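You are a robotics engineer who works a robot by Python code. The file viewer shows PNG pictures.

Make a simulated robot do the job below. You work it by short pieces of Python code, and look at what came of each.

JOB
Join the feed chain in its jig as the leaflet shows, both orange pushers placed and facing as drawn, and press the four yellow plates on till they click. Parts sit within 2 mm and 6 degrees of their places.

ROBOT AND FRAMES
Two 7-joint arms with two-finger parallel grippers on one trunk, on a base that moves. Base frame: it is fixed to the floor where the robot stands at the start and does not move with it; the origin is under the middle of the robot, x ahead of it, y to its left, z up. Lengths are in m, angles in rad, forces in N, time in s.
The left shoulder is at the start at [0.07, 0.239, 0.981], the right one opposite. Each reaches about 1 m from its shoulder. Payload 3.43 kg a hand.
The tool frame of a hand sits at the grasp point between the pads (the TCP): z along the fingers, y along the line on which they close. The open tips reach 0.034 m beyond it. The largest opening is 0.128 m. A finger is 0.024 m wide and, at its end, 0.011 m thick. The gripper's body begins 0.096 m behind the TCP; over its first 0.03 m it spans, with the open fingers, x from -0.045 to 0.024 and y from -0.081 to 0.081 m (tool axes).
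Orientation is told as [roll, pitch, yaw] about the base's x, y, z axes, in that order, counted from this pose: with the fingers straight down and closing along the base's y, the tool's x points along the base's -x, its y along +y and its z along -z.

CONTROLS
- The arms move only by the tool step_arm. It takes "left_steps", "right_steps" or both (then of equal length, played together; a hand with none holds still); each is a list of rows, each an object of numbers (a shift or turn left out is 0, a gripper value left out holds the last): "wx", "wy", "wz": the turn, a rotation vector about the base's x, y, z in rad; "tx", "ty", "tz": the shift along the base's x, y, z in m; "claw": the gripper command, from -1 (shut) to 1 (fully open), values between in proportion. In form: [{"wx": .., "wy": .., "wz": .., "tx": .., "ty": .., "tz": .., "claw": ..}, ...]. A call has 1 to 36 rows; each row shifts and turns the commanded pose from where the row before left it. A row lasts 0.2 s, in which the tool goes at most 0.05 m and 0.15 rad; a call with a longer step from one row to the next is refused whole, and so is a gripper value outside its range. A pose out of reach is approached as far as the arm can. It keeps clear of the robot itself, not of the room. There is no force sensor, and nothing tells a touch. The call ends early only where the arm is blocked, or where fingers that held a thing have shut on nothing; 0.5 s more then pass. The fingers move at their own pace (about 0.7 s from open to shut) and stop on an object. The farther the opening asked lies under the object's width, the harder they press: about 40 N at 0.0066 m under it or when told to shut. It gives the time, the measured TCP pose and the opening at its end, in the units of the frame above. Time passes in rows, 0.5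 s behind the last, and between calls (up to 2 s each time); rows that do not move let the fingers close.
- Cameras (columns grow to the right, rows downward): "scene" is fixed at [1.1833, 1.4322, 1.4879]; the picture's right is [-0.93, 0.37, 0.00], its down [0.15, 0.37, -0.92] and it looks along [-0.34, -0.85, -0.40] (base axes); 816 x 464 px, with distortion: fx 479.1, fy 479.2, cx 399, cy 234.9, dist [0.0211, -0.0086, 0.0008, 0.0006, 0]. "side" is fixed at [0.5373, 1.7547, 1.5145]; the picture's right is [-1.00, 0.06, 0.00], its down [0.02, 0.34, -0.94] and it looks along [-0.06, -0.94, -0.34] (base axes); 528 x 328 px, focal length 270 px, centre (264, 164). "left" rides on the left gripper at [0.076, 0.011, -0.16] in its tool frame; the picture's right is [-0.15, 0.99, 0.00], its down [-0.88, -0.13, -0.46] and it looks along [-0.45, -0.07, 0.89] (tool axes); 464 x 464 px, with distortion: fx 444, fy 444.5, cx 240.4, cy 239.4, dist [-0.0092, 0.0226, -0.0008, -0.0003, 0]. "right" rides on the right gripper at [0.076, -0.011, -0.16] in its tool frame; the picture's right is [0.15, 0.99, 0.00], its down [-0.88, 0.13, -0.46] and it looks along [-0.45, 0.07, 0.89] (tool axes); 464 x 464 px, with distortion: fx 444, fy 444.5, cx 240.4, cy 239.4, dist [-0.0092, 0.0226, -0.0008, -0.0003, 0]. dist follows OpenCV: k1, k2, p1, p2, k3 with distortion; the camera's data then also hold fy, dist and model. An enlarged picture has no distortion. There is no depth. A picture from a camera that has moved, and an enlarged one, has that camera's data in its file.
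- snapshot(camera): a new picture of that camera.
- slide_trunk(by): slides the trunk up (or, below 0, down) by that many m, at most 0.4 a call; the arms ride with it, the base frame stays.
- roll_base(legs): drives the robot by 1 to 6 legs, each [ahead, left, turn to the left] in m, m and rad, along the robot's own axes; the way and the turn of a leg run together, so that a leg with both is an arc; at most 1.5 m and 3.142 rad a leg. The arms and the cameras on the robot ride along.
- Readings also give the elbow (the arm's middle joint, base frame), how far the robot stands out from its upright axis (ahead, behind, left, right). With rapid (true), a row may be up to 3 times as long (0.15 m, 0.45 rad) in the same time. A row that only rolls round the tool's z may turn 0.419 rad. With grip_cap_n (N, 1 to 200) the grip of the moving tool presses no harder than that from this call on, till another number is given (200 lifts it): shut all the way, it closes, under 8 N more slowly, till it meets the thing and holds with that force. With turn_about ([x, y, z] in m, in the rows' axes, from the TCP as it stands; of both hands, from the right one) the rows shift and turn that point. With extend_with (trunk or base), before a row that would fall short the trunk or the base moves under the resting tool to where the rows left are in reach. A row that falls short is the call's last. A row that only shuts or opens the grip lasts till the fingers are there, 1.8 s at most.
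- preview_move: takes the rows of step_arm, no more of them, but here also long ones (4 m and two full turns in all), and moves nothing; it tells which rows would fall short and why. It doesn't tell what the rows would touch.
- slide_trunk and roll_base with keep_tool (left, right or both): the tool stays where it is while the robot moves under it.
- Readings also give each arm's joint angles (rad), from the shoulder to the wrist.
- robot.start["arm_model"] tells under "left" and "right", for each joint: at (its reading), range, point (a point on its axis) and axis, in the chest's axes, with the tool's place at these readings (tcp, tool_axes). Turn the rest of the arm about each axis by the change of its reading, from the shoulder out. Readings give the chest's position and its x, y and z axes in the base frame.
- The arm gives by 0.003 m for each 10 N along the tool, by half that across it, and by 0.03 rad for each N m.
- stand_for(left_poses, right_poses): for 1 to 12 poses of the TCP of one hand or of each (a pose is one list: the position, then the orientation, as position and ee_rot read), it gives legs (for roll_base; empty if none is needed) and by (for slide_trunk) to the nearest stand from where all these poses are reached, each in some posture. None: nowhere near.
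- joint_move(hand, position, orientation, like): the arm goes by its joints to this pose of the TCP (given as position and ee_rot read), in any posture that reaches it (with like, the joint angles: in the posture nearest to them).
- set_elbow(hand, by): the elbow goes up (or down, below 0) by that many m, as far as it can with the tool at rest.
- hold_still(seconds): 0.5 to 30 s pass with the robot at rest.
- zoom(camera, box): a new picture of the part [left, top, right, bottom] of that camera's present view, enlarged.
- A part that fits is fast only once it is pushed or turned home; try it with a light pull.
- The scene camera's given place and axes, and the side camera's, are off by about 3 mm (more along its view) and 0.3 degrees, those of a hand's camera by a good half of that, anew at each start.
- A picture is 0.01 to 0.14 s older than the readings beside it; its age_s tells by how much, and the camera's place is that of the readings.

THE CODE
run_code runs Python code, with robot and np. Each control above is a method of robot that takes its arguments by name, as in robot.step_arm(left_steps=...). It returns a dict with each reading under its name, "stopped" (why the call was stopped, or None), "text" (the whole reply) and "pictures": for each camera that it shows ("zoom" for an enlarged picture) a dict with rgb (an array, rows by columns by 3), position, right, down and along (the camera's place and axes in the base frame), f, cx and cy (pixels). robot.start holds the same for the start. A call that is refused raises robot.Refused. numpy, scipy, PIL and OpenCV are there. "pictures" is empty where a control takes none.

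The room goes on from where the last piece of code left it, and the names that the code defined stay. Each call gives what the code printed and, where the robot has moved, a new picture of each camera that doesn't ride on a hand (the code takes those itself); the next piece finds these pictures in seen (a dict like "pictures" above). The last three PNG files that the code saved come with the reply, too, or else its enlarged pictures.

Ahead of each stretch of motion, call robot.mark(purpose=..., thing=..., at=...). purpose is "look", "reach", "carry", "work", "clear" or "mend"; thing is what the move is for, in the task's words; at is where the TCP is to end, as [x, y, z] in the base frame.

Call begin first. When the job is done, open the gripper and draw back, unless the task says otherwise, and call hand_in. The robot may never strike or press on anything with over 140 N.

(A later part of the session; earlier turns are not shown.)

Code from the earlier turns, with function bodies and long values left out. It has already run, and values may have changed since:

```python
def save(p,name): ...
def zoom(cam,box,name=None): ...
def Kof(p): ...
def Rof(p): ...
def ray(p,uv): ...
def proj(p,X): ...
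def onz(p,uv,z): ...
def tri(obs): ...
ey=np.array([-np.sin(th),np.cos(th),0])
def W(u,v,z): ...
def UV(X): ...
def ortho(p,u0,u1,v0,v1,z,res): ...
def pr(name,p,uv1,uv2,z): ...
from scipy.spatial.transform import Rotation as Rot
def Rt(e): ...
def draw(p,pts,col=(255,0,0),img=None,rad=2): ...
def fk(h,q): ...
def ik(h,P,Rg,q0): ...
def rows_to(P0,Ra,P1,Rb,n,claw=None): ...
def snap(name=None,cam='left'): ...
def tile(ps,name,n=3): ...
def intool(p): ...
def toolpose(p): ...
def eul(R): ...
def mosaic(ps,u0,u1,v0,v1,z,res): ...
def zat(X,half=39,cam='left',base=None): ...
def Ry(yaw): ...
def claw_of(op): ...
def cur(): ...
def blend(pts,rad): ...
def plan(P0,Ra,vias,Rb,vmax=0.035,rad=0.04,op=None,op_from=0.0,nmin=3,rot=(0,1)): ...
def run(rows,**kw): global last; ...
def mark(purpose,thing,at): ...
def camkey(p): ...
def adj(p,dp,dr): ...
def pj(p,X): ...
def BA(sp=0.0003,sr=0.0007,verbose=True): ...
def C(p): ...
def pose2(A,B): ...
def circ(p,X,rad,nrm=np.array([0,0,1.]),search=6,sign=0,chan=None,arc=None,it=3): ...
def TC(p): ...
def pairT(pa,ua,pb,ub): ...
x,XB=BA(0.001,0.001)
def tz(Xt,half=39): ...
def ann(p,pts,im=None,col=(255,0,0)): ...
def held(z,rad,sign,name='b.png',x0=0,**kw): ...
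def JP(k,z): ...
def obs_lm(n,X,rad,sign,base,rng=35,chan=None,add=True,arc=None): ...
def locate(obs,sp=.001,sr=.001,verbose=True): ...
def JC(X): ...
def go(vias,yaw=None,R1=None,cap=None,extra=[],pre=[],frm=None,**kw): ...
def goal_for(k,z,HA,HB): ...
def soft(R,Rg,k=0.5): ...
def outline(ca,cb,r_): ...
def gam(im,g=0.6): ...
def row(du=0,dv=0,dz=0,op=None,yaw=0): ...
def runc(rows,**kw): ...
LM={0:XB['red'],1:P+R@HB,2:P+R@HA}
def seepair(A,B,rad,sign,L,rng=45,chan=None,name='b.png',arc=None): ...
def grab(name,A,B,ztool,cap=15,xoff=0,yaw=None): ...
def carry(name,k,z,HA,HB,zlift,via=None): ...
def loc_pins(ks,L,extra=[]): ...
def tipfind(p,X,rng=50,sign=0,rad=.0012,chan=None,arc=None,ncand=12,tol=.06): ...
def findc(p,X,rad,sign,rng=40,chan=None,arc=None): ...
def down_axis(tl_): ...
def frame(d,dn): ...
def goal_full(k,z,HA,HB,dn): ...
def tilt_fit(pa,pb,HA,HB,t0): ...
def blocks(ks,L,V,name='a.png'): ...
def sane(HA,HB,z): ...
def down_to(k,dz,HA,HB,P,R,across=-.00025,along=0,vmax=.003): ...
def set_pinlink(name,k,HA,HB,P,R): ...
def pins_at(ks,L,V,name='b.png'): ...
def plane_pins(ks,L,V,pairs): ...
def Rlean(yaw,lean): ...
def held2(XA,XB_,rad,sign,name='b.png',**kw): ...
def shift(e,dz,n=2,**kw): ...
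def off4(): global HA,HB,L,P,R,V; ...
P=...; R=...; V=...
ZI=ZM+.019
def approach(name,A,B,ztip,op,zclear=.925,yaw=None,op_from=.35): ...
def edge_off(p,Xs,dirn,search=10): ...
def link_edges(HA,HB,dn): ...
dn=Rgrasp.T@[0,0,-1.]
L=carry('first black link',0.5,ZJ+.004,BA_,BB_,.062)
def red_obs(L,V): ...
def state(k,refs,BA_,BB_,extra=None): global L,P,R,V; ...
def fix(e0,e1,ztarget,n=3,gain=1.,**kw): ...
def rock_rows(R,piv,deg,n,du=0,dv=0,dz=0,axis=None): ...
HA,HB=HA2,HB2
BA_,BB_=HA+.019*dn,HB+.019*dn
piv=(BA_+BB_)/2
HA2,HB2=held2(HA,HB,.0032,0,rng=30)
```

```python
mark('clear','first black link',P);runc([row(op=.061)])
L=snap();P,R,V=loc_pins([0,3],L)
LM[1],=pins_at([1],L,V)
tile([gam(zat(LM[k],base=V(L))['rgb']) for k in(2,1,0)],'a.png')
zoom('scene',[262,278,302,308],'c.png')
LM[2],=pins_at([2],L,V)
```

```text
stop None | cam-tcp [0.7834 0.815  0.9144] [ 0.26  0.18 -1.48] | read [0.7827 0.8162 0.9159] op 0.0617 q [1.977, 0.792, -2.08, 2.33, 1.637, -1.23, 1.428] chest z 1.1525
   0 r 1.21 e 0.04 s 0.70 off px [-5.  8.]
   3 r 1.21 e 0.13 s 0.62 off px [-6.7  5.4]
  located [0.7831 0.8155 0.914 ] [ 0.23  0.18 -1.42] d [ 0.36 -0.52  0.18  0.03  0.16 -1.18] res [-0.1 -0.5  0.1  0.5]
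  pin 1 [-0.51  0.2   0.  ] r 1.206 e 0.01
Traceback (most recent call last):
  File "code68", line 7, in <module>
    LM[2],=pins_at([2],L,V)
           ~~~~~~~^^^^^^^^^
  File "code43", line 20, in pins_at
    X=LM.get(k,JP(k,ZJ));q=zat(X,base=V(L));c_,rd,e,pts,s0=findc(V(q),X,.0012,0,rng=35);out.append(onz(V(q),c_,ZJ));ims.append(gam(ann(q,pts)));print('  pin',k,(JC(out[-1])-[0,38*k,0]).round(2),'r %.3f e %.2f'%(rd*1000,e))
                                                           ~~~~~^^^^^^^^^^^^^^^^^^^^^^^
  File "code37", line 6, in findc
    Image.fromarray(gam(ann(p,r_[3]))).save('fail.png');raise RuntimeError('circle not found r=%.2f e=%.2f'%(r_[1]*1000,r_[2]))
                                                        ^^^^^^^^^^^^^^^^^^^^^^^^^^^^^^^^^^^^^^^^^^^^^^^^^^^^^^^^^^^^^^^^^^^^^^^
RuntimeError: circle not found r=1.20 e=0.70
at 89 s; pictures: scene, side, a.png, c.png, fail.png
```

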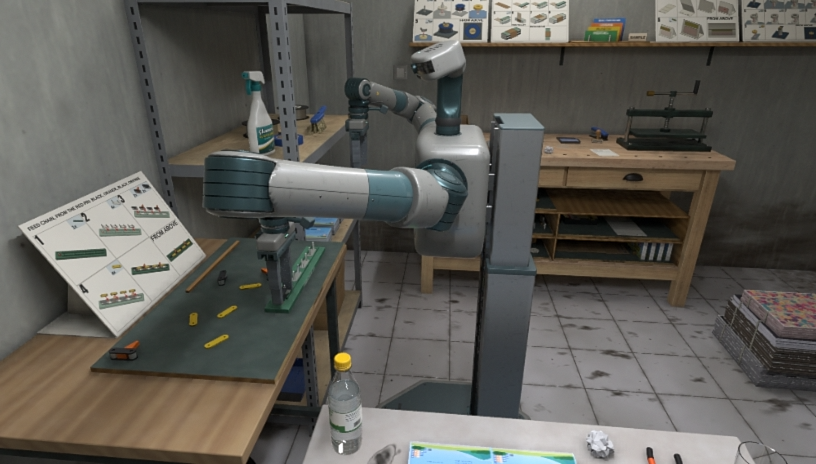

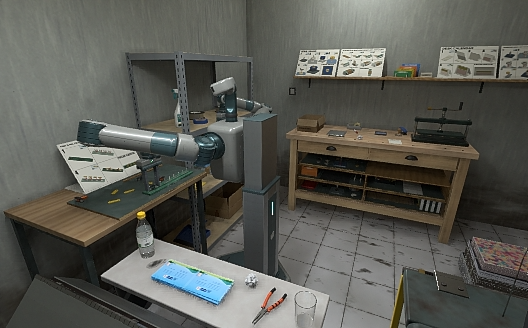

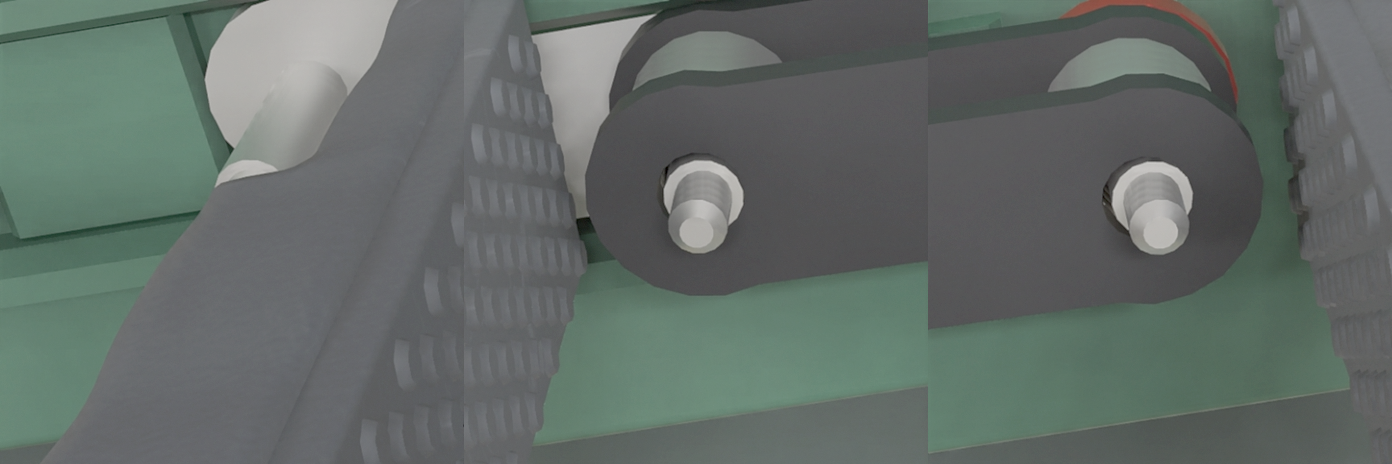

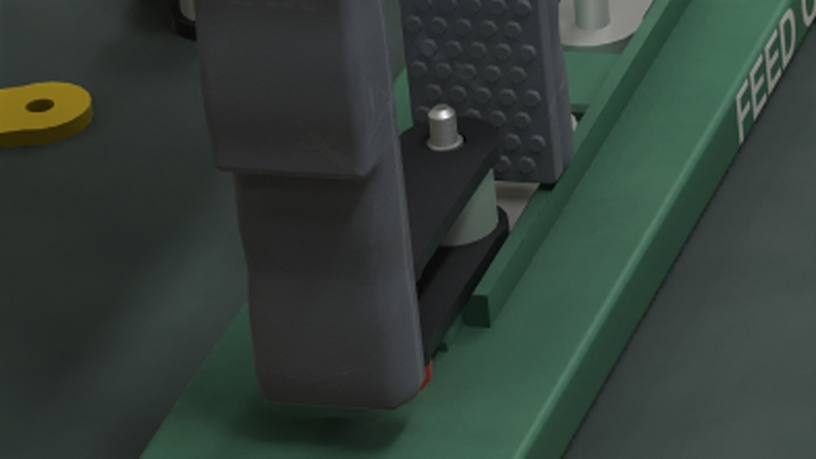

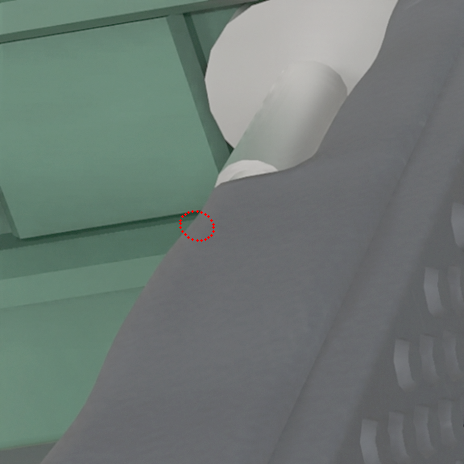

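```python
L=approach('first orange pusher',XB['O1a'],XB['O1b'],ZI+.008,.074,zclear=.93,op_from=.4)
A,B=seepair(XB['O1a'],XB['O1b'],.0032,0,L)
P,R,V=loc_pins([3,4,5,6],L)
```

```text
stop None | cam-tcp [0.8557 0.68   0.923 ] [ 0.13  0.01 -9.62] | read [0.854  0.6821 0.9233] op 0.0742 q [1.92, 0.433, -1.988, 2.016, 1.754, -1.204, 1.312] chest z 1.1512
  rows 10 err mm [ 0.26 -0.37  0.02] deg [ 0.13 -0.01  0.34] act-cmd [0.828  0.9078 0.9425]
   a r 3.21 e 0.24 s 0.73 off px [3.9 5.3]
   b r 3.21 e 0.25 s 0.81 off px [-2.9  7.2]
  pose (array([0.8558, 0.6803, 0.8814]), np.float64(-10.07325535330202), np.float64(0.03800000000000005)) expected z 0.8809
Traceback (most recent call last):
  File "code69", line 4, in <module>
    P,R,V=loc_pins([3,4,5,6],L)
          ~~~~~~~~^^^^^^^^^^^^^
  File "code35", line 14, in loc_pins
    o_=obs_lm(k,LM[k],.0012,0,L,add=False,rng=40);ob.append((o_[0],o_[1],LM[k],.7));ims.append(gam(o_[2]))
  File "code28", line 4, in obs_lm
    p=zat(X,base=C(base));c_,rd,e,pts,sc_=findc(C(p),X,rad,sign,rng=rng,chan=chan,arc=arc)
                                          ~~~~~^^^^^^^^^^^^^^^^^^^^^^^^^^^^^^^^^^^^^^^^^^^
  File "code37", line 6, in findc
    Image.fromarray(gam(ann(p,r_[3]))).save('fail.png');raise RuntimeError('circle not found r=%.2f e=%.2f'%(r_[1]*1000,r_[2]))
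                                                        ^^^^^^^^^^^^^^^^^^^^^^^^^^^^^^^^^^^^^^^^^^^^^^^^^^^^^^^^^^^^^^^^^^^^^^^
RuntimeError: circle not found r=1.03 e=0.53
at 91 s; pictures: scene, side, a.png, b.png, fail.png
```

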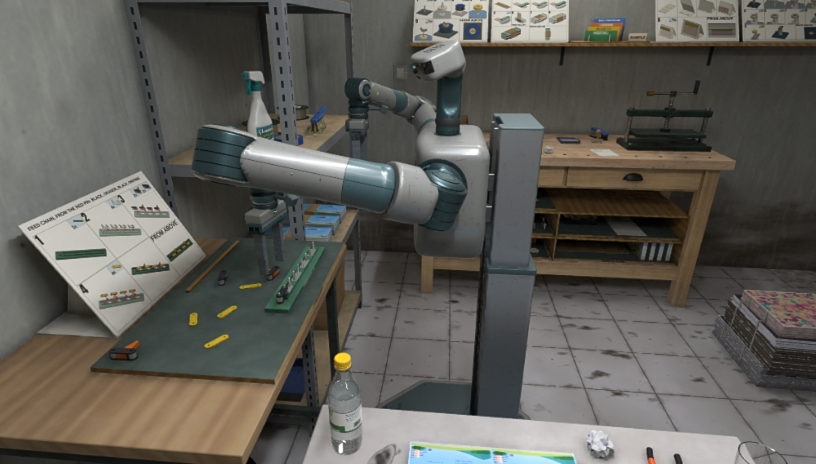

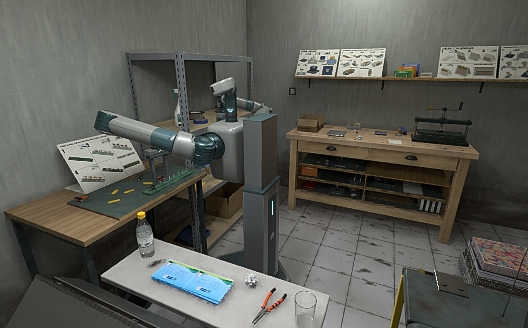

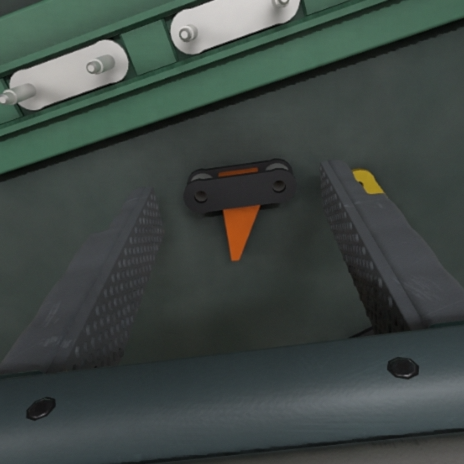

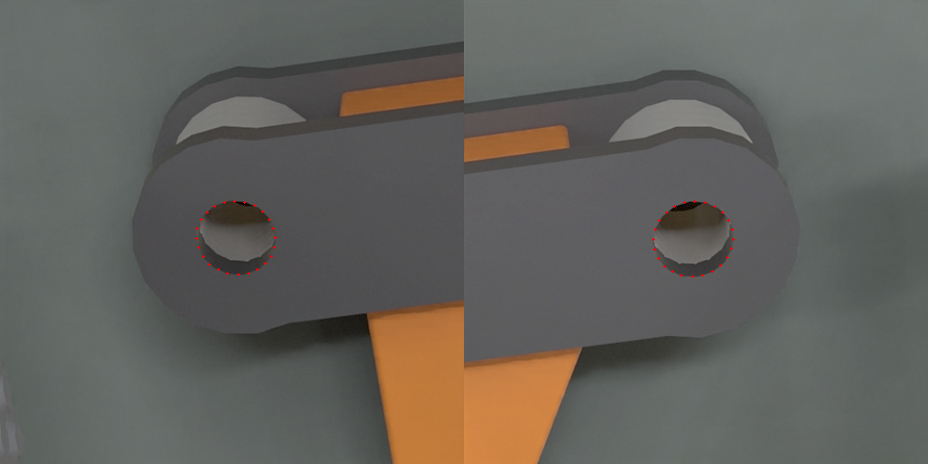

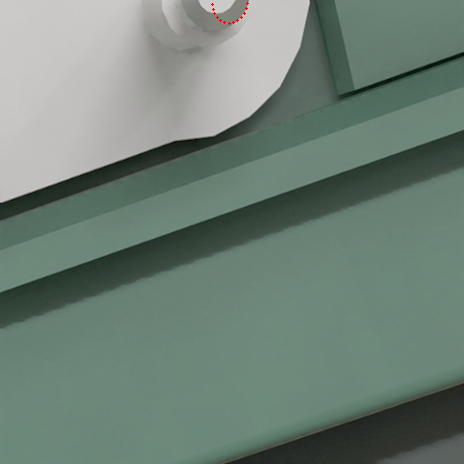

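```python
def goal_pins(k,dz,BA_,BB_,tilt=0,across=0):
    _,yp,_=pose2(LM[k],LM[k+1]);Rg=Ry(yp);_,y0,_=pose2(Rg@BA_,Rg@BB_);Rg=Rot.from_rotvec(ey*np.radians(tilt)).as_matrix()@Ry(yp+(yp-y0))
    return (LM[k]+LM[k+1])/2+W(across,0,dz)-Rg@((BA_+BB_)/2),Rg
def carry2(name,tg,Rg,zlift,via=[]):
    P,R=cur();mark('carry',name,tg);zc=max(P[2]+zlift,tg[2]+.012)
    go([np.r_[P[:2],zc]]+via+[np.r_[tg[:2],zc],tg],R1=Rg,rad=.03,rot=(.15,.88));return snap('a.png')
def take_inner(name,A,B):
    global HA,HB,dn,BA_,BB_,piv
    o=grab(name,A,B,.0163,cap=15);assert .052<o['left_opening']<.055
    HA,HB=held2([0,-.019,.016],[0,.019,.016],.0032,0,rng=40);sane(HA,HB,.016)
    dn=cur()[1].T@[0,0,-1.];dn[1]=0;link_edges(HA,HB,dn);BA_,BB_=HA+.019*dn,HB+.019*dn;piv=(BA_+BB_)/2
take_inner('first orange pusher',A,B)
tg,Rg=goal_pins(2,.0045,BA_,BB_,9,.0003)
L=carry2('first orange pusher',tg,Rg,.062)
HA,HB=held2(HA,HB,.0032,0,rng=20);link_edges(HA,HB,dn);BA_,BB_=HA+.019*dn,HB+.019*dn
e0,e1=state(2,[0,4,5],BA_,BB_)
```

```text
stop None | cam-tcp [0.8556 0.6812 0.8975] [ -0.2    0.03 -10.09] | read [0.8546 0.681  0.8986] op 0.0534 q [1.876, 0.429, -2.005, 2.016, 1.702, -1.18, 1.321] chest z 1.1512
  rows 5 err mm [-0.21  0.91 -0.19] deg [-0.26  0.07 -0.02] act-cmd [0.8277 0.9087 0.9423]
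  r 3.20 e 0.28 s 0.69  r 3.21 e 0.25 s 0.74
  in tool mm [-0.46  0.09 16.05] yaw 0.1
  edges mm [(np.float64(-0.01), 3.05), (np.float64(-0.14), 3.16)]
stop None | cam-tcp [0.7884 0.7413 0.9417] [ 0.03  9.18 -0.34] | read [0.7873 0.7405 0.9414] op 0.0536 q [1.972, 0.592, -2.0, 2.164, 1.909, -1.25, 1.408] chest z 1.1514
  rows 7 err mm [-0.4   1.08  0.37] deg [ 0.08  0.18 -0.05] act-cmd [0.8273 0.9098 0.9427]
  r 3.21 e 0.25 s 0.75  r 3.22 e 0.24 s 0.75
  in tool mm [-0.47  0.09 16.07] yaw 0.09
  edges mm [(np.float64(-0.01), 4.98), (np.float64(-0.15), 1.98)]
   0 r 1.21 e 0.02 s 0.83 off px [16.2 -5.9]
   4 r 1.21 e 0.02 s 0.77 off px [ 6.3 -1.2]
   5 r 1.21 e 0.01 s 0.73 off px [ 6.2 -0.5]
  located [0.7887 0.7404 0.9409] [ 0.01  9.18 -0.43] d [-0.65  0.13  0.96 -0.06 -0.88  1.36] res [-0.2  0.5  1.2 -0.4 -1.  -0.1]
HOLES off [ 0.14 -0.45  4.02] [ 0.05 -0.04  4.01]
at 96 s; pictures: scene, side, a.png, b.png, c.png
```

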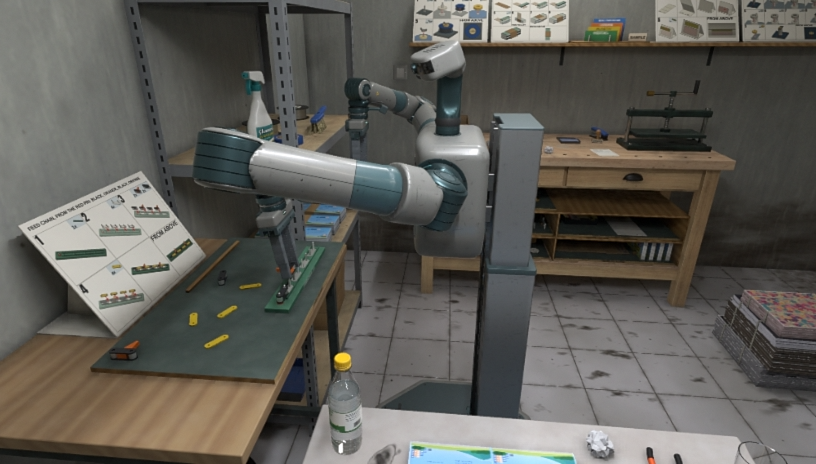

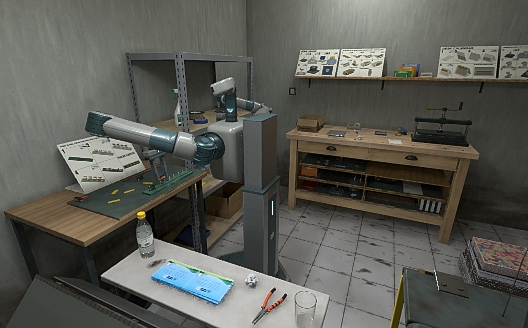

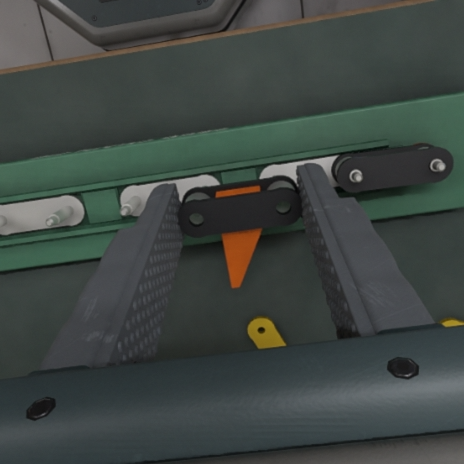

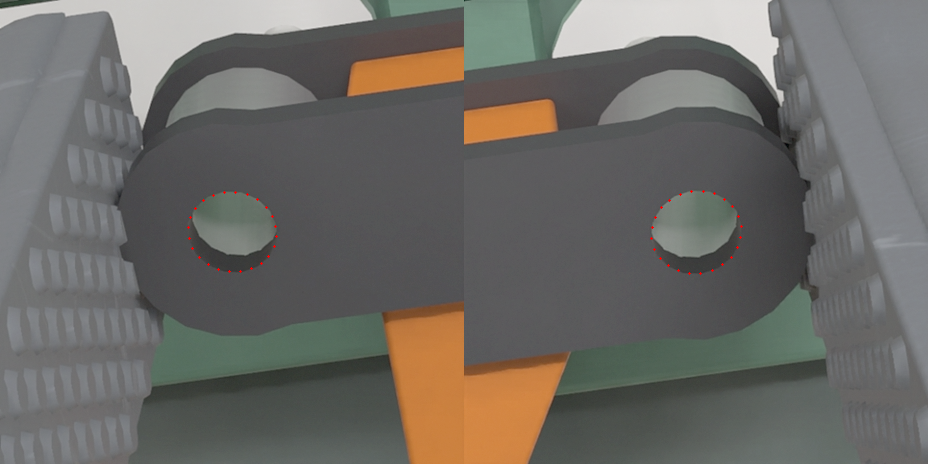

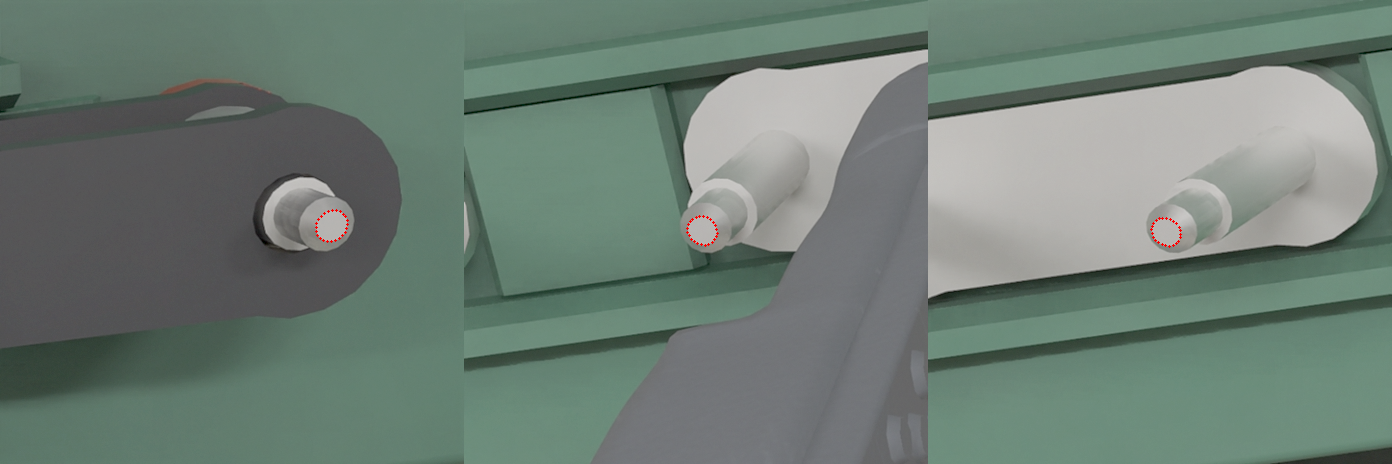

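```python
def enter(e0,e1,across=.3,zt=-8.3,gain=.8):
    e=((e0+e1)/2-[across,0,0])*[gain,gain,1];yaw=-np.degrees((e1[0]-e0[0])/38);dz=(zt-e[2])*1e-3
    return runc([row(-e[0]*1e-3,e[1]*1e-3,dz*.15,yaw=yaw),row(dz=dz*.28),row(dz=dz*.25),row(dz=dz*.17),row(dz=dz*.15)])
mark('carry','first orange pusher',P-[0,0,.027])
enter(e0,e1,across=.15)
HA,HB=held2(HA,HB,.0032,0,rng=25);link_edges(HA,HB,dn);BA_,BB_=HA+.019*dn,HB+.019*dn
zoom('scene',[268,262,312,295],'a.png')
e0,e1=state(2,[1,4,5],BA_,BB_)
```

```text
stop None | cam-tcp [0.7888 0.739  0.929 ] [-0.01  9.04 -0.6 ] | read [0.7886 0.7395 0.9293] op 0.0536 q [1.95, 0.586, -2.011, 2.166, 1.878, -1.234, 1.419] chest z 1.1514
  r 3.19 e 0.39 s 0.56  r 3.22 e 0.30 s 0.51
  in tool mm [-0.49  0.08 16.08] yaw 0.13
  edges mm [(np.float64(0.01), 3.98), (np.float64(-0.14), 1.91)]
   1 r 1.22 e 0.05 s 0.86 off px [-6.9  7.9]
   4 r 1.21 e 0.06 s 0.75 off px [-14.7   5.6]
   5 r 1.21 e 0.03 s 0.73 off px [-14.    3.7]
  located [0.7886 0.7398 0.9281] [-0.06  9.04 -0.51] d [ 0.91 -0.57  0.8  -0.11 -0.37 -1.97] res [-0.6 -0.6  2.  -0.5 -1.4  1.1]
HOLES off [ 0.15  0.13 -8.8 ] [ 0.04  0.54 -8.77]
at 98 s; pictures: scene, side, b.png, a.png, c.png
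```

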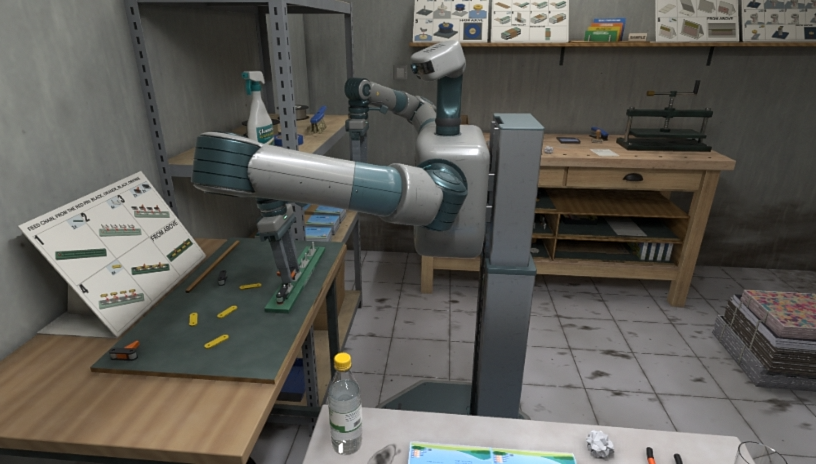

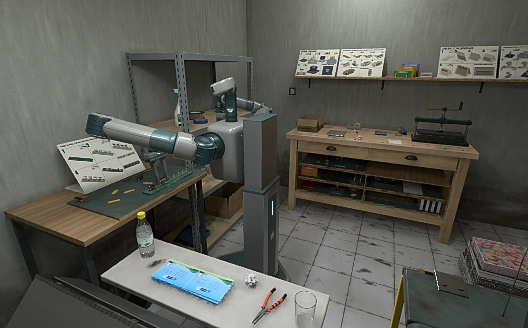

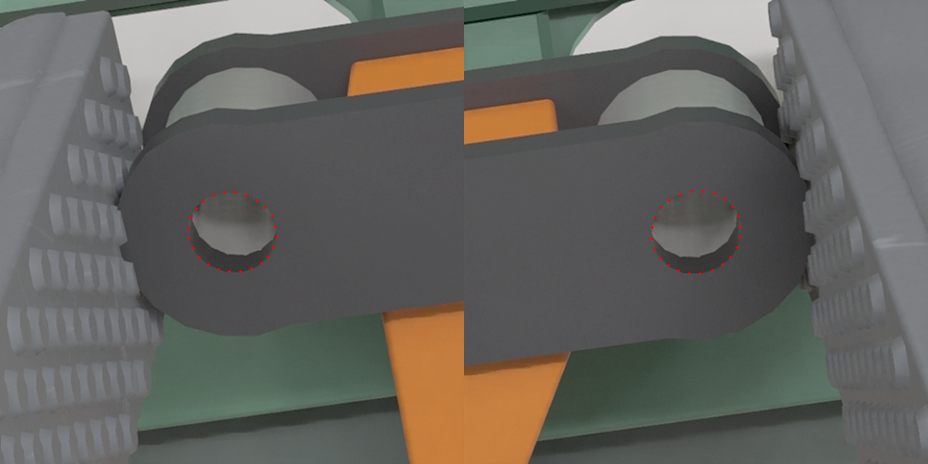

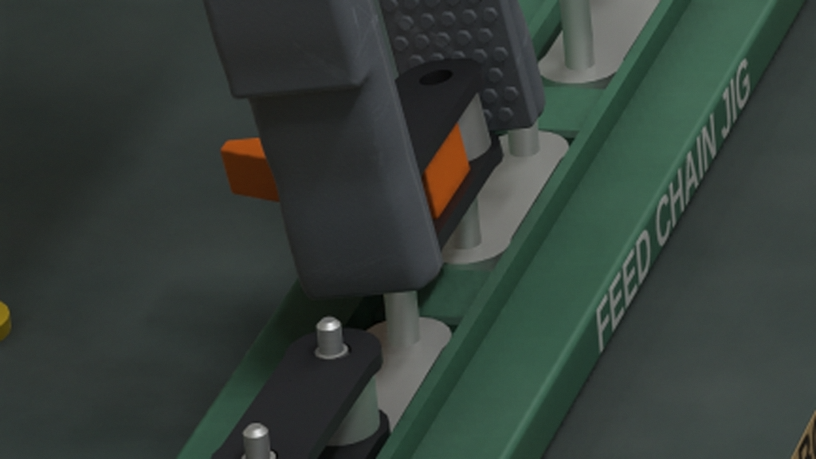

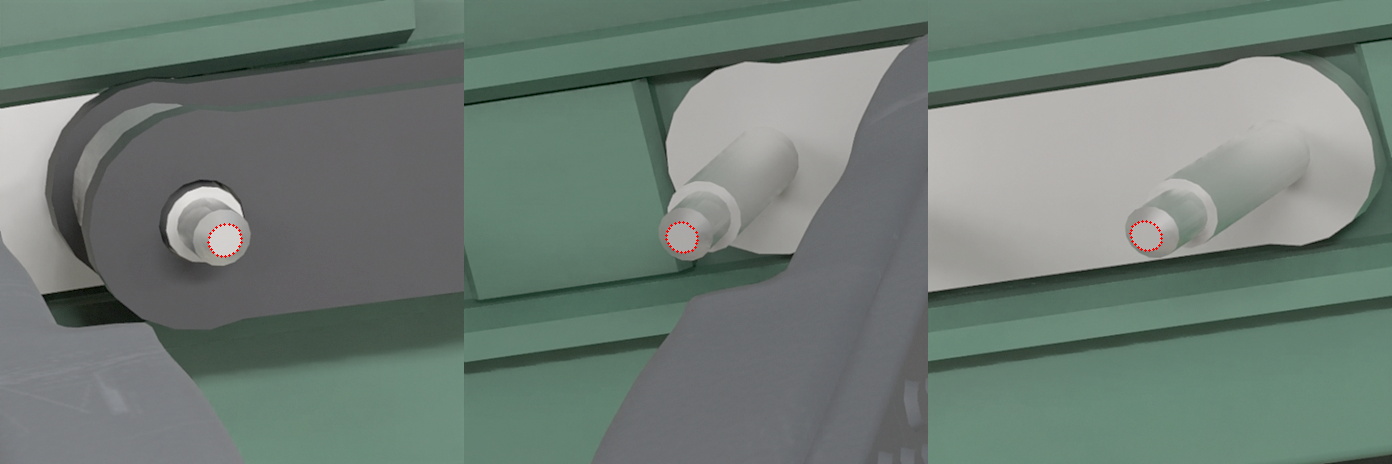

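```python
def slide_home(name,k,refs,e0,e1):
    e=(e0+e1)/2;rest=(-22.7-e[2]+2.0)*1e-3
    runc(rock_rows(R,piv,-eul(R)[1],4,du=-e[0]*.5e-3,dv=e[1]*.5e-3,dz=-.002)+[row(dz=rest*w) for w in(.25,.35,.25,.15)])
    e0,e1=state(k,refs,BA_,BB_);assert (e0+e1)[2]/2<-21
    mark('clear',name,P);runc([row(op=.061)])
slide_home('first orange pusher',2,[0,5],e0,e1)
L=snap('a.png');P,R,V=loc_pins([0,5],L)
LM[2],LM[3]=pins_at([2,3],L,V)
zoom('scene',[255,255,335,305],'c.png')
```

```text
stop None | cam-tcp [0.7824 0.7403 0.9151] [ 0.13  0.03 -0.46] | read [0.7826 0.7397 0.9164] op 0.0536 q [1.96, 0.586, -2.039, 2.295, 1.658, -1.18, 1.606] chest z 1.1514
Traceback (most recent call last):
  File "code60", line 6, in state
    L=snap();P,R,V=loc_pins(refs,L)
                   ~~~~~~~~^^^^^^^^
  File "code35", line 14, in loc_pins
    o_=obs_lm(k,LM[k],.0012,0,L,add=False,rng=40);ob.append((o_[0],o_[1],LM[k],.7));ims.append(gam(o_[2]))
  File "code28", line 4, in obs_lm
    p=zat(X,base=C(base));c_,rd,e,pts,sc_=findc(C(p),X,rad,sign,rng=rng,chan=chan,arc=arc)
                                          ~~~~~^^^^^^^^^^^^^^^^^^^^^^^^^^^^^^^^^^^^^^^^^^^
  File "code37", line 6, in findc
    Image.fromarray(gam(ann(p,r_[3]))).save('fail.png');raise RuntimeError('circle not found r=%.2f e=%.2f'%(r_[1]*1000,r_[2]))
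                                                        ^^^^^^^^^^^^^^^^^^^^^^^^^^^^^^^^^^^^^^^^^^^^^^^^^^^^^^^^^^^^^^^^^^^^^^^
RuntimeError: circle not found r=1.24 e=0.73
at 100 s; pictures: scene, side, fail.png
```

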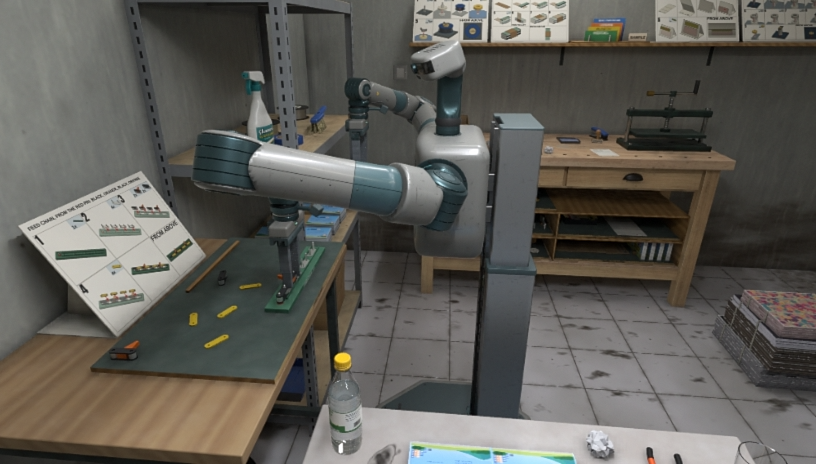

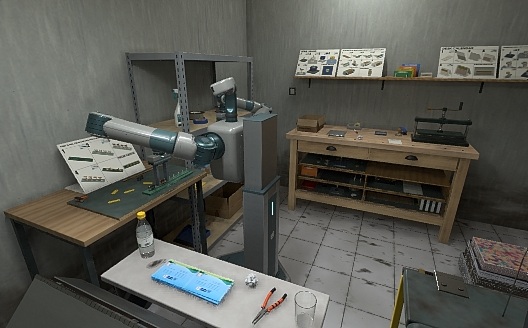

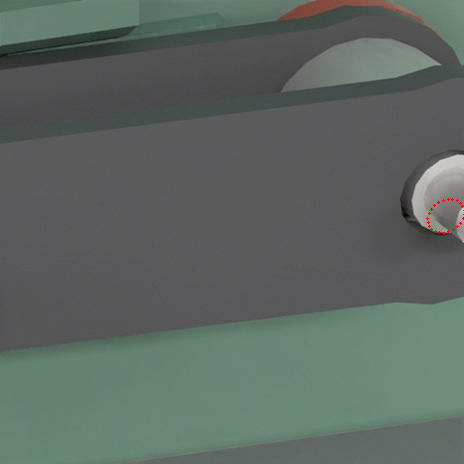

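```python
def loc_pins(ks,L,extra=[]):
    ob=list(extra);ims=[]
    for k in ks:
        if k not in LM:continue
        uv=proj(C(L),LM[k])
        if not(3<uv[0]<461 and 3<uv[1]<330):continue
        try:o_=obs_lm(k,LM[k],.0012,0,L,add=False,rng=40)
        except Exception as ex_:print('   pin',k,'not seen');continue
        ob.append((o_[0],o_[1],LM[k],1.));ims.append(gam(o_[2]))
    return locate(ob)
def findc(p,X,rad,sign,rng=40,chan=None,arc=None):
    r_=tipfind(p,X,rng,sign,rad,chan,arc)
    if r_[2]>(.3 if rad<.002 else .5) or abs(r_[1]/rad-1)>.05: raise RuntimeError('circle not found r=%.2f e=%.2f'%(r_[1]*1000,r_[2]))
    return r_
e0,e1=state(2,[1,2,3,5],BA_,BB_);assert (e0+e1)[2]/2<-21
mark('clear','first orange pusher',P);runc([row(op=.061)])
L=snap('a.png');P,R,V=loc_pins([1,5],L)
LM[2],LM[3]=pins_at([2,3],L,V)
zoom('scene',[255,255,335,305],'c.png')
```

```text
1 r 1.21 e 0.02 s 0.74 off px [ 6.  -7.6]
   2 r 1.21 e 0.03 s 0.70 off px [ 4.9 -4.6]
   3 r 1.21 e 0.03 s 0.75 off px [ 0.2 -6.4]
   5 r 1.21 e 0.24 s 0.60 off px [ 2.3 -7.8]
  located [0.783 0.74  0.915] [ 0.07  0.03 -0.45] d [-0.07  0.4   0.39 -0.24 -0.86 -0.67] res [-0.7  1.2 -0.9 -1.9  2.7 -0.1 -1.1  0.9]
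HOLES off [ -0.02  -0.07 -22.23] [ -0.1    0.34 -22.27]
stop None | cam-tcp [0.7824 0.739  0.9151] [ 0.08  0.08 -0.53] | read [0.7837 0.7406 0.9148] op 0.0616 q [1.958, 0.585, -2.04, 2.295, 1.658, -1.18, 1.607] chest z 1.1514
   1 r 1.22 e 0.02 s 0.76 off px [-10.8   0.6]
   5 r 1.21 e 0.18 s 0.61 off px [-20.3   0.6]
  located [0.7829 0.74   0.9143] [ 0.08  0.08 -0.5 ] d [ 0.99 -0.09  0.89 -0.01  0.28 -0.46] res [-0.1 -0.2  0.1  0.2]
  pin 2 [-0.07  0.23  0.  ] r 1.210 e 0.05
  pin 3 [-0.27  0.04  0.  ] r 1.208 e 0.01
at 100 s; pictures: scene, side, a.png, b.png, c.png
```

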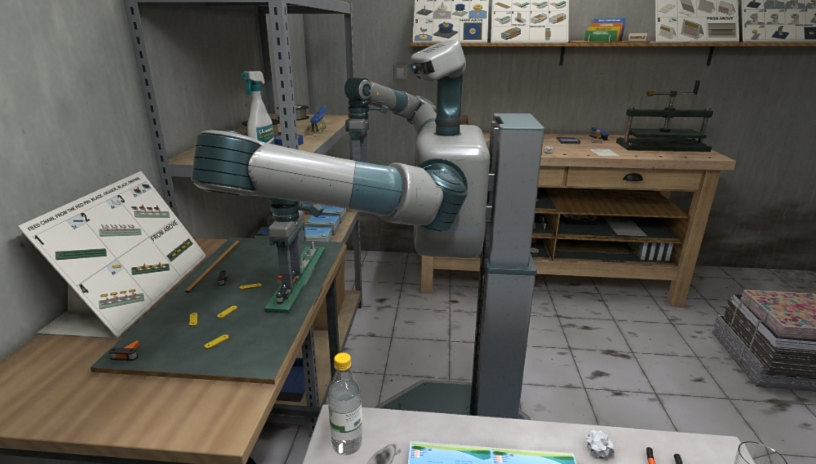

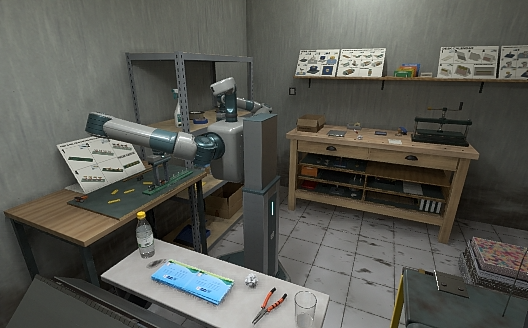

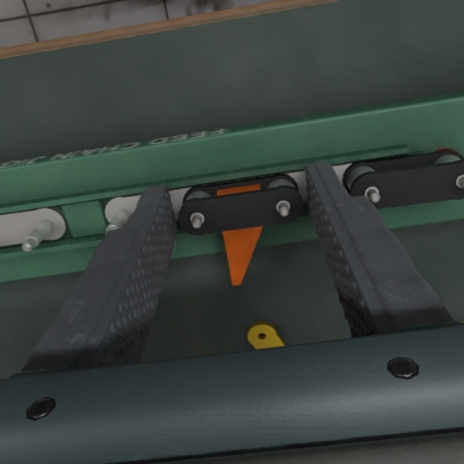

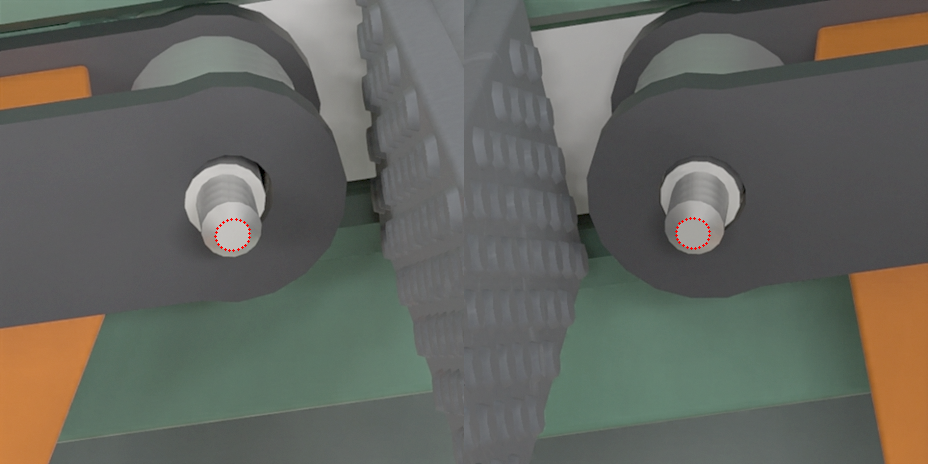

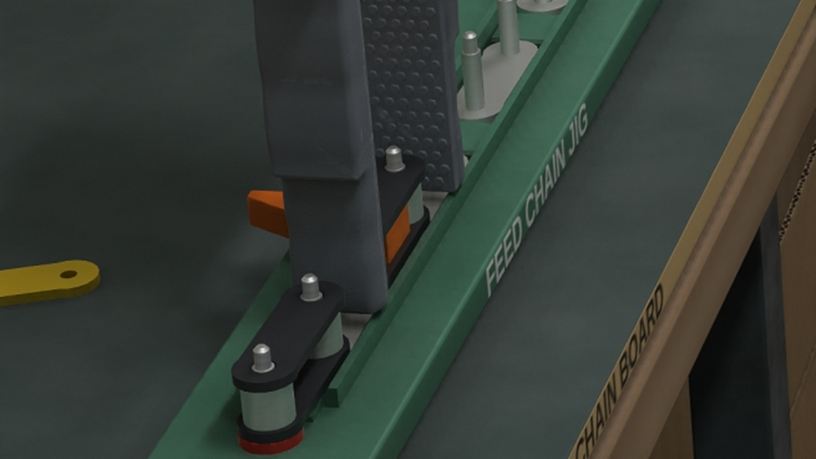

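```python
LM[4]=LM[4]+W(0,-.00018,0)
L=approach('second black link',XB['B2a'],XB['B2b'],ZI+.008,.074,zclear=.932,op_from=.4)
A,B=seepair(XB['B2a'],XB['B2b'],.0032,0,L)
```

```text
stop None | cam-tcp [0.9839 0.7212 0.9227] [ 0.04 -0.05 15.69] | read [0.984  0.7214 0.9234] op 0.0745 q [1.871, 0.426, -2.016, 1.609, 1.841, -1.251, 1.349] chest z 1.1518
  rows 12 err mm [ 2.16 -0.01 -0.29] deg [ 0.05 -0.03  0.38] act-cmd [0.829  0.9076 0.9417]
   a r 3.22 e 0.25 s 0.82 off px [-15.4   9.6]
   b r 3.22 e 0.24 s 0.82 off px [-16.5  10.8]
  pose (array([0.9825, 0.7199, 0.8816]), np.float64(15.175104157994383), np.float64(0.03799999999999998)) expected z 0.8809
at 103 s; pictures: scene, side, a.png, b.png
```

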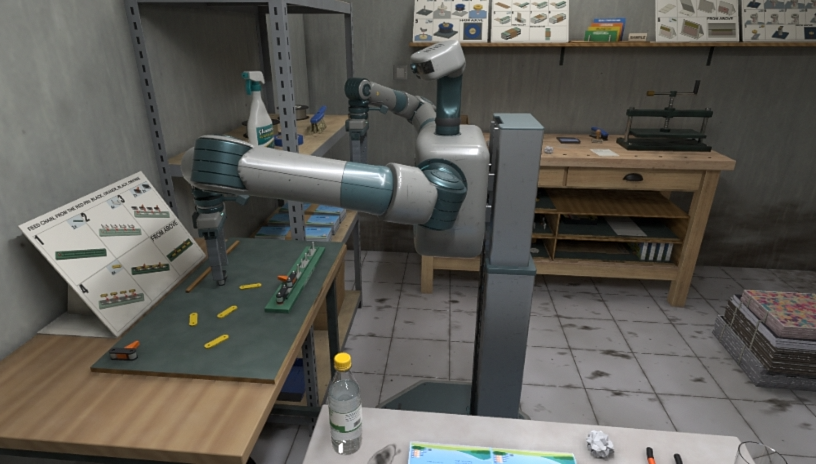

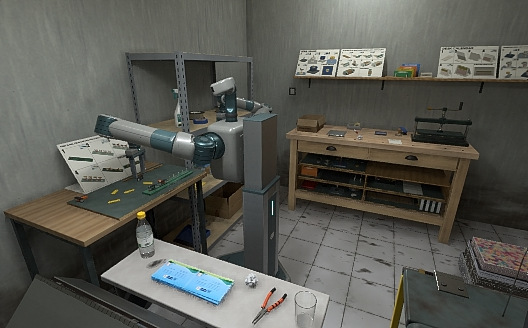

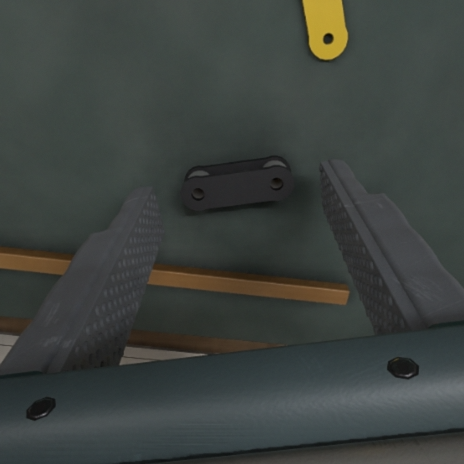

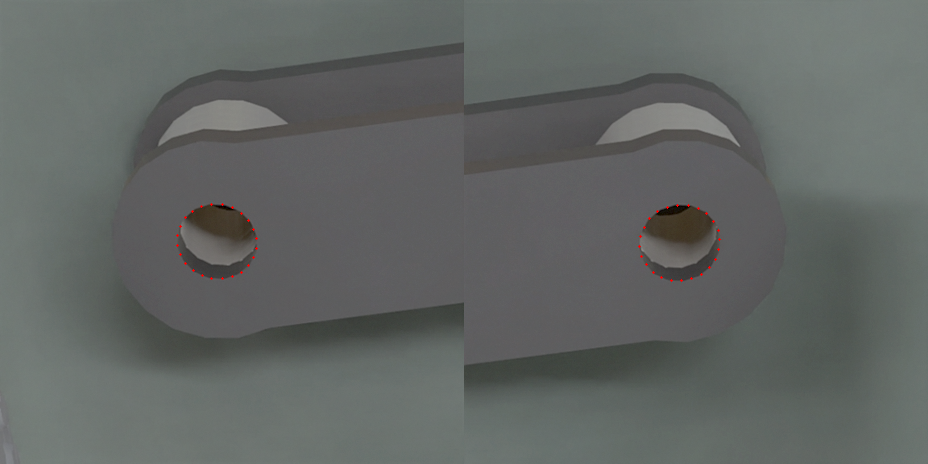

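```python
take_inner('second black link',A,B)
tg,Rg=goal_pins(4,.0045,BA_,BB_,9,.0003)
L=carry2('second black link',tg,Rg,.06)
HA,HB=held2(HA,HB,.0032,0,rng=20);link_edges(HA,HB,dn);BA_,BB_=HA+.019*dn,HB+.019*dn
e0,e1=state(4,[2,3,6,7],BA_,BB_)
```

```text
stop None | cam-tcp [0.982  0.7206 0.8978] [ 0.   -0.17 15.13] | read [0.9815 0.7215 0.8983] op 0.0535 q [1.845, 0.421, -2.039, 1.616, 1.815, -1.215, 1.356] chest z 1.1507
  rows 4 err mm [-0.52  0.7  -0.07] deg [ 0.02 -0.15 -0.04] act-cmd [0.8285 0.9083 0.9416]
  r 3.19 e 0.26 s 0.75  r 3.19 e 0.25 s 0.77
  in tool mm [-0.81  0.12 16.84] yaw -0.03
  edges mm [(np.float64(-0.04), 2.6), (np.float64(-0.15), 2.56)]
stop None | cam-tcp [0.7878 0.6658 0.9429] [-0.39  9.22 -0.4 ] | read [0.7878 0.6647 0.9432] op 0.0535 q [1.941, 0.415, -1.943, 2.091, 1.937, -1.218, 1.511] chest z 1.1509
  rows 11 err mm [-0.62  1.56  0.68] deg [-0.34  0.22 -0.08] act-cmd [0.8279 0.9098 0.9423]
  r 3.21 e 0.24 s 0.72  r 3.22 e 0.25 s 0.76
  in tool mm [-0.79  0.11 16.8 ] yaw -0.07
  edges mm [(np.float64(-0.04), 5.74), (np.float64(-0.15), 0.62)]
   2 r 1.21 e 0.04 s 0.82 off px [17.   3.5]
   3 r 1.21 e 0.01 s 0.87 off px [14.4  3.1]
   6 r 1.21 e 0.02 s 0.75 off px [9.1 1.6]
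   7 r 1.21 e 0.03 s 0.73 off px [7.4 1.1]
  located [0.7876 0.6649 0.9421] [-0.42  9.23 -0.34] d [-0.89 -0.27  0.75 -0.04 -0.17 -1.2 ] res [-0.3 -0.3  0.2 -0.3  0.   0.2  0.   0.4]
HOLES off [-0.62 -0.51  4.34] [-0.65 -0.26  4.62]
at 109 s; pictures: scene, side, a.png, b.png
```

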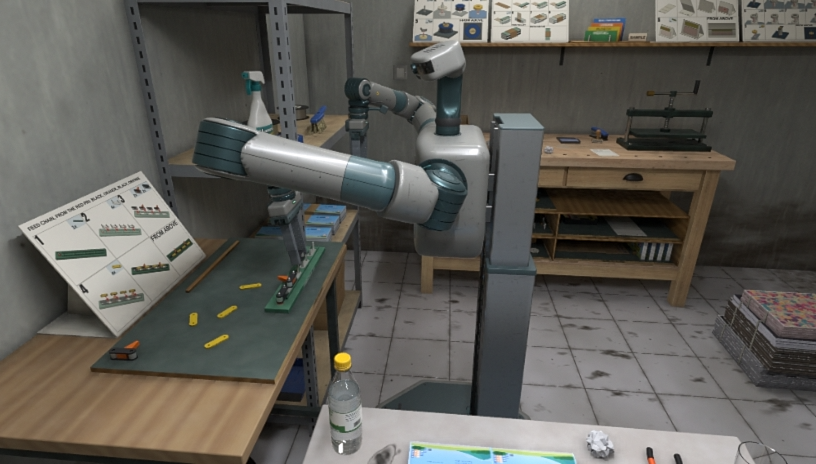

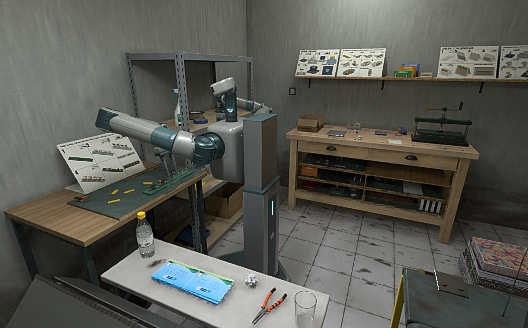

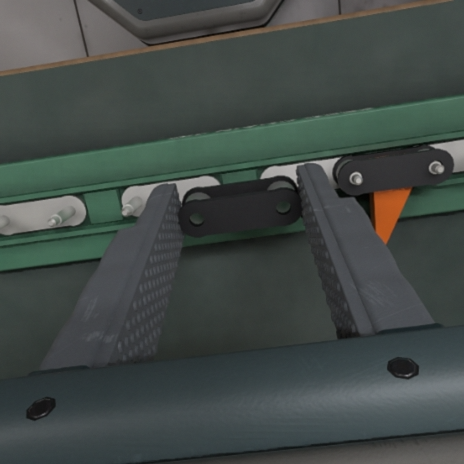

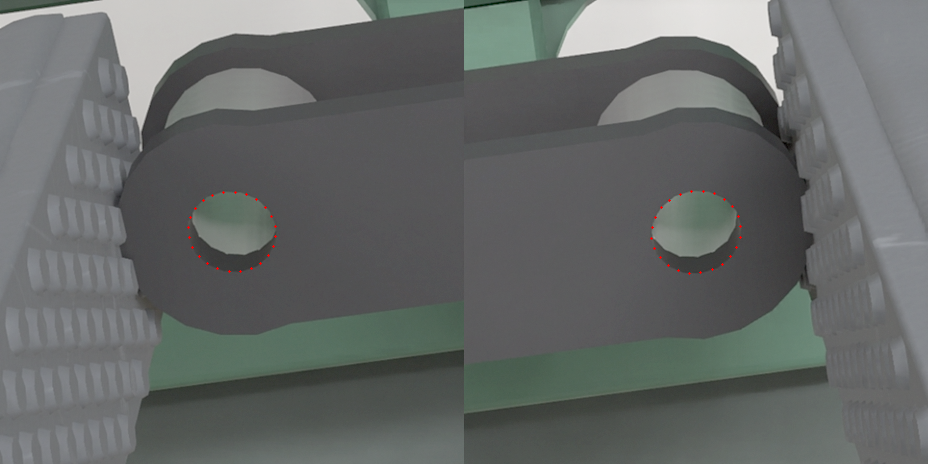

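```python
mark('carry','second black link',P-[0,0,.027])
enter(e0+[0,.15,0],e1+[0,.15,0],across=.3)
HA,HB=held2(HA,HB,.0032,0,rng=25);link_edges(HA,HB,dn);BA_,BB_=HA+.019*dn,HB+.019*dn
zoom('scene',[275,252,319,285],'a.png')
e0,e1=state(4,[2,3,6,7],BA_,BB_)
if max(e0[2],e1[2])<-7.3:
    slide_home('second black link',4,[3,4,5,7],e0,e1)
    L=snap('a.png');P,R,V=loc_pins([3,7],L)
    LM[4],LM[5]=pins_at([4,5],L,V)
    zoom('scene',[255,250,335,300],'c.png')
```

```text
stop None | cam-tcp [0.7891 0.6648 0.9303] [-0.35  8.85 -0.24] | read [0.7879 0.6644 0.9303] op 0.0535 q [1.923, 0.41, -1.957, 2.094, 1.906, -1.204, 1.525] chest z 1.1509
  r 3.19 e 0.38 s 0.51  r 3.21 e 0.25 s 0.62
  in tool mm [-0.81  0.11 16.82] yaw -0.05
  edges mm [(np.float64(-0.03), 5.28), (np.float64(-0.14), 1.4)]
   2 r 1.21 e 0.03 s 0.81 off px [ 7.2 12.8]
   3 r 1.21 e 0.02 s 0.86 off px [ 5.9 15. ]
   6 r 1.21 e 0.05 s 0.74 off px [ 2.2 15.7]
   7 r 1.21 e 0.02 s 0.73 off px [ 1.1 16.1]
  located [0.7881 0.6646 0.9294] [-0.34  8.86 -0.29] d [-0.28 -1.13  0.51  0.27 -0.16  0.92] res [ 0.   0.9 -0.  -0.7 -0.  -0.2  0.  -0.2]
HOLES off [ 0.12 -0.3  -8.35] [ 0.12 -0.05 -8.12]
stop None | cam-tcp [0.7833 0.6636 0.9158] [-0.22  0.2  -0.34] | read [0.7834 0.6644 0.917 ] op 0.0535 q [1.957, 0.386, -2.009, 2.213, 1.705, -1.133, 1.71] chest z 1.1507
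   3 r 1.21 e 0.02 s 0.74 off px [-10.5   8.5]
   4 r 1.21 e 0.02 s 0.70 off px [-10.   12.7]
   5 r 1.21 e 0.01 s 0.73 off px [-10.3  11.1]
   7 r 1.21 e 0.24 s 0.61 off px [-12.5   8.9]
  located [0.7829 0.6645 0.9152] [-0.2   0.21 -0.32] d [ 0.69 -0.72  0.22  0.15  0.38 -0.16] res [ 0.5  2.  -0.4 -2.3 -0.6 -0.9  0.5  1.1]
HOLES off [  0.29  -0.22 -22.81] [  0.24   0.04 -22.68]
stop None | cam-tcp [0.7844 0.6648 0.9151] [-0.06  0.33 -0.42] | read [0.7826 0.6649 0.916 ] op 0.0613 q [1.957, 0.384, -2.011, 2.211, 1.703, -1.133, 1.71] chest z 1.1507
   3 r 1.21 e 0.02 s 0.75 off px [ 8.4 22.7]
   7 r 1.21 e 0.25 s 0.63 off px [ 9.9 17.6]
  located [0.7829 0.6644 0.9146] [-0.09  0.35 -0.36] d [-0.61 -1.42 -0.22  0.19 -0.06 -1.25] res [-0.1 -0.6  0.1  0.6]
  pin 4 [0.03 0.06 0.  ] r 1.210 e 0.05
  pin 5 [-0.23 -0.19  0.  ] r 1.205 e 0.04
at 113 s; pictures: scene, side, a.png, b.png, c.png
```

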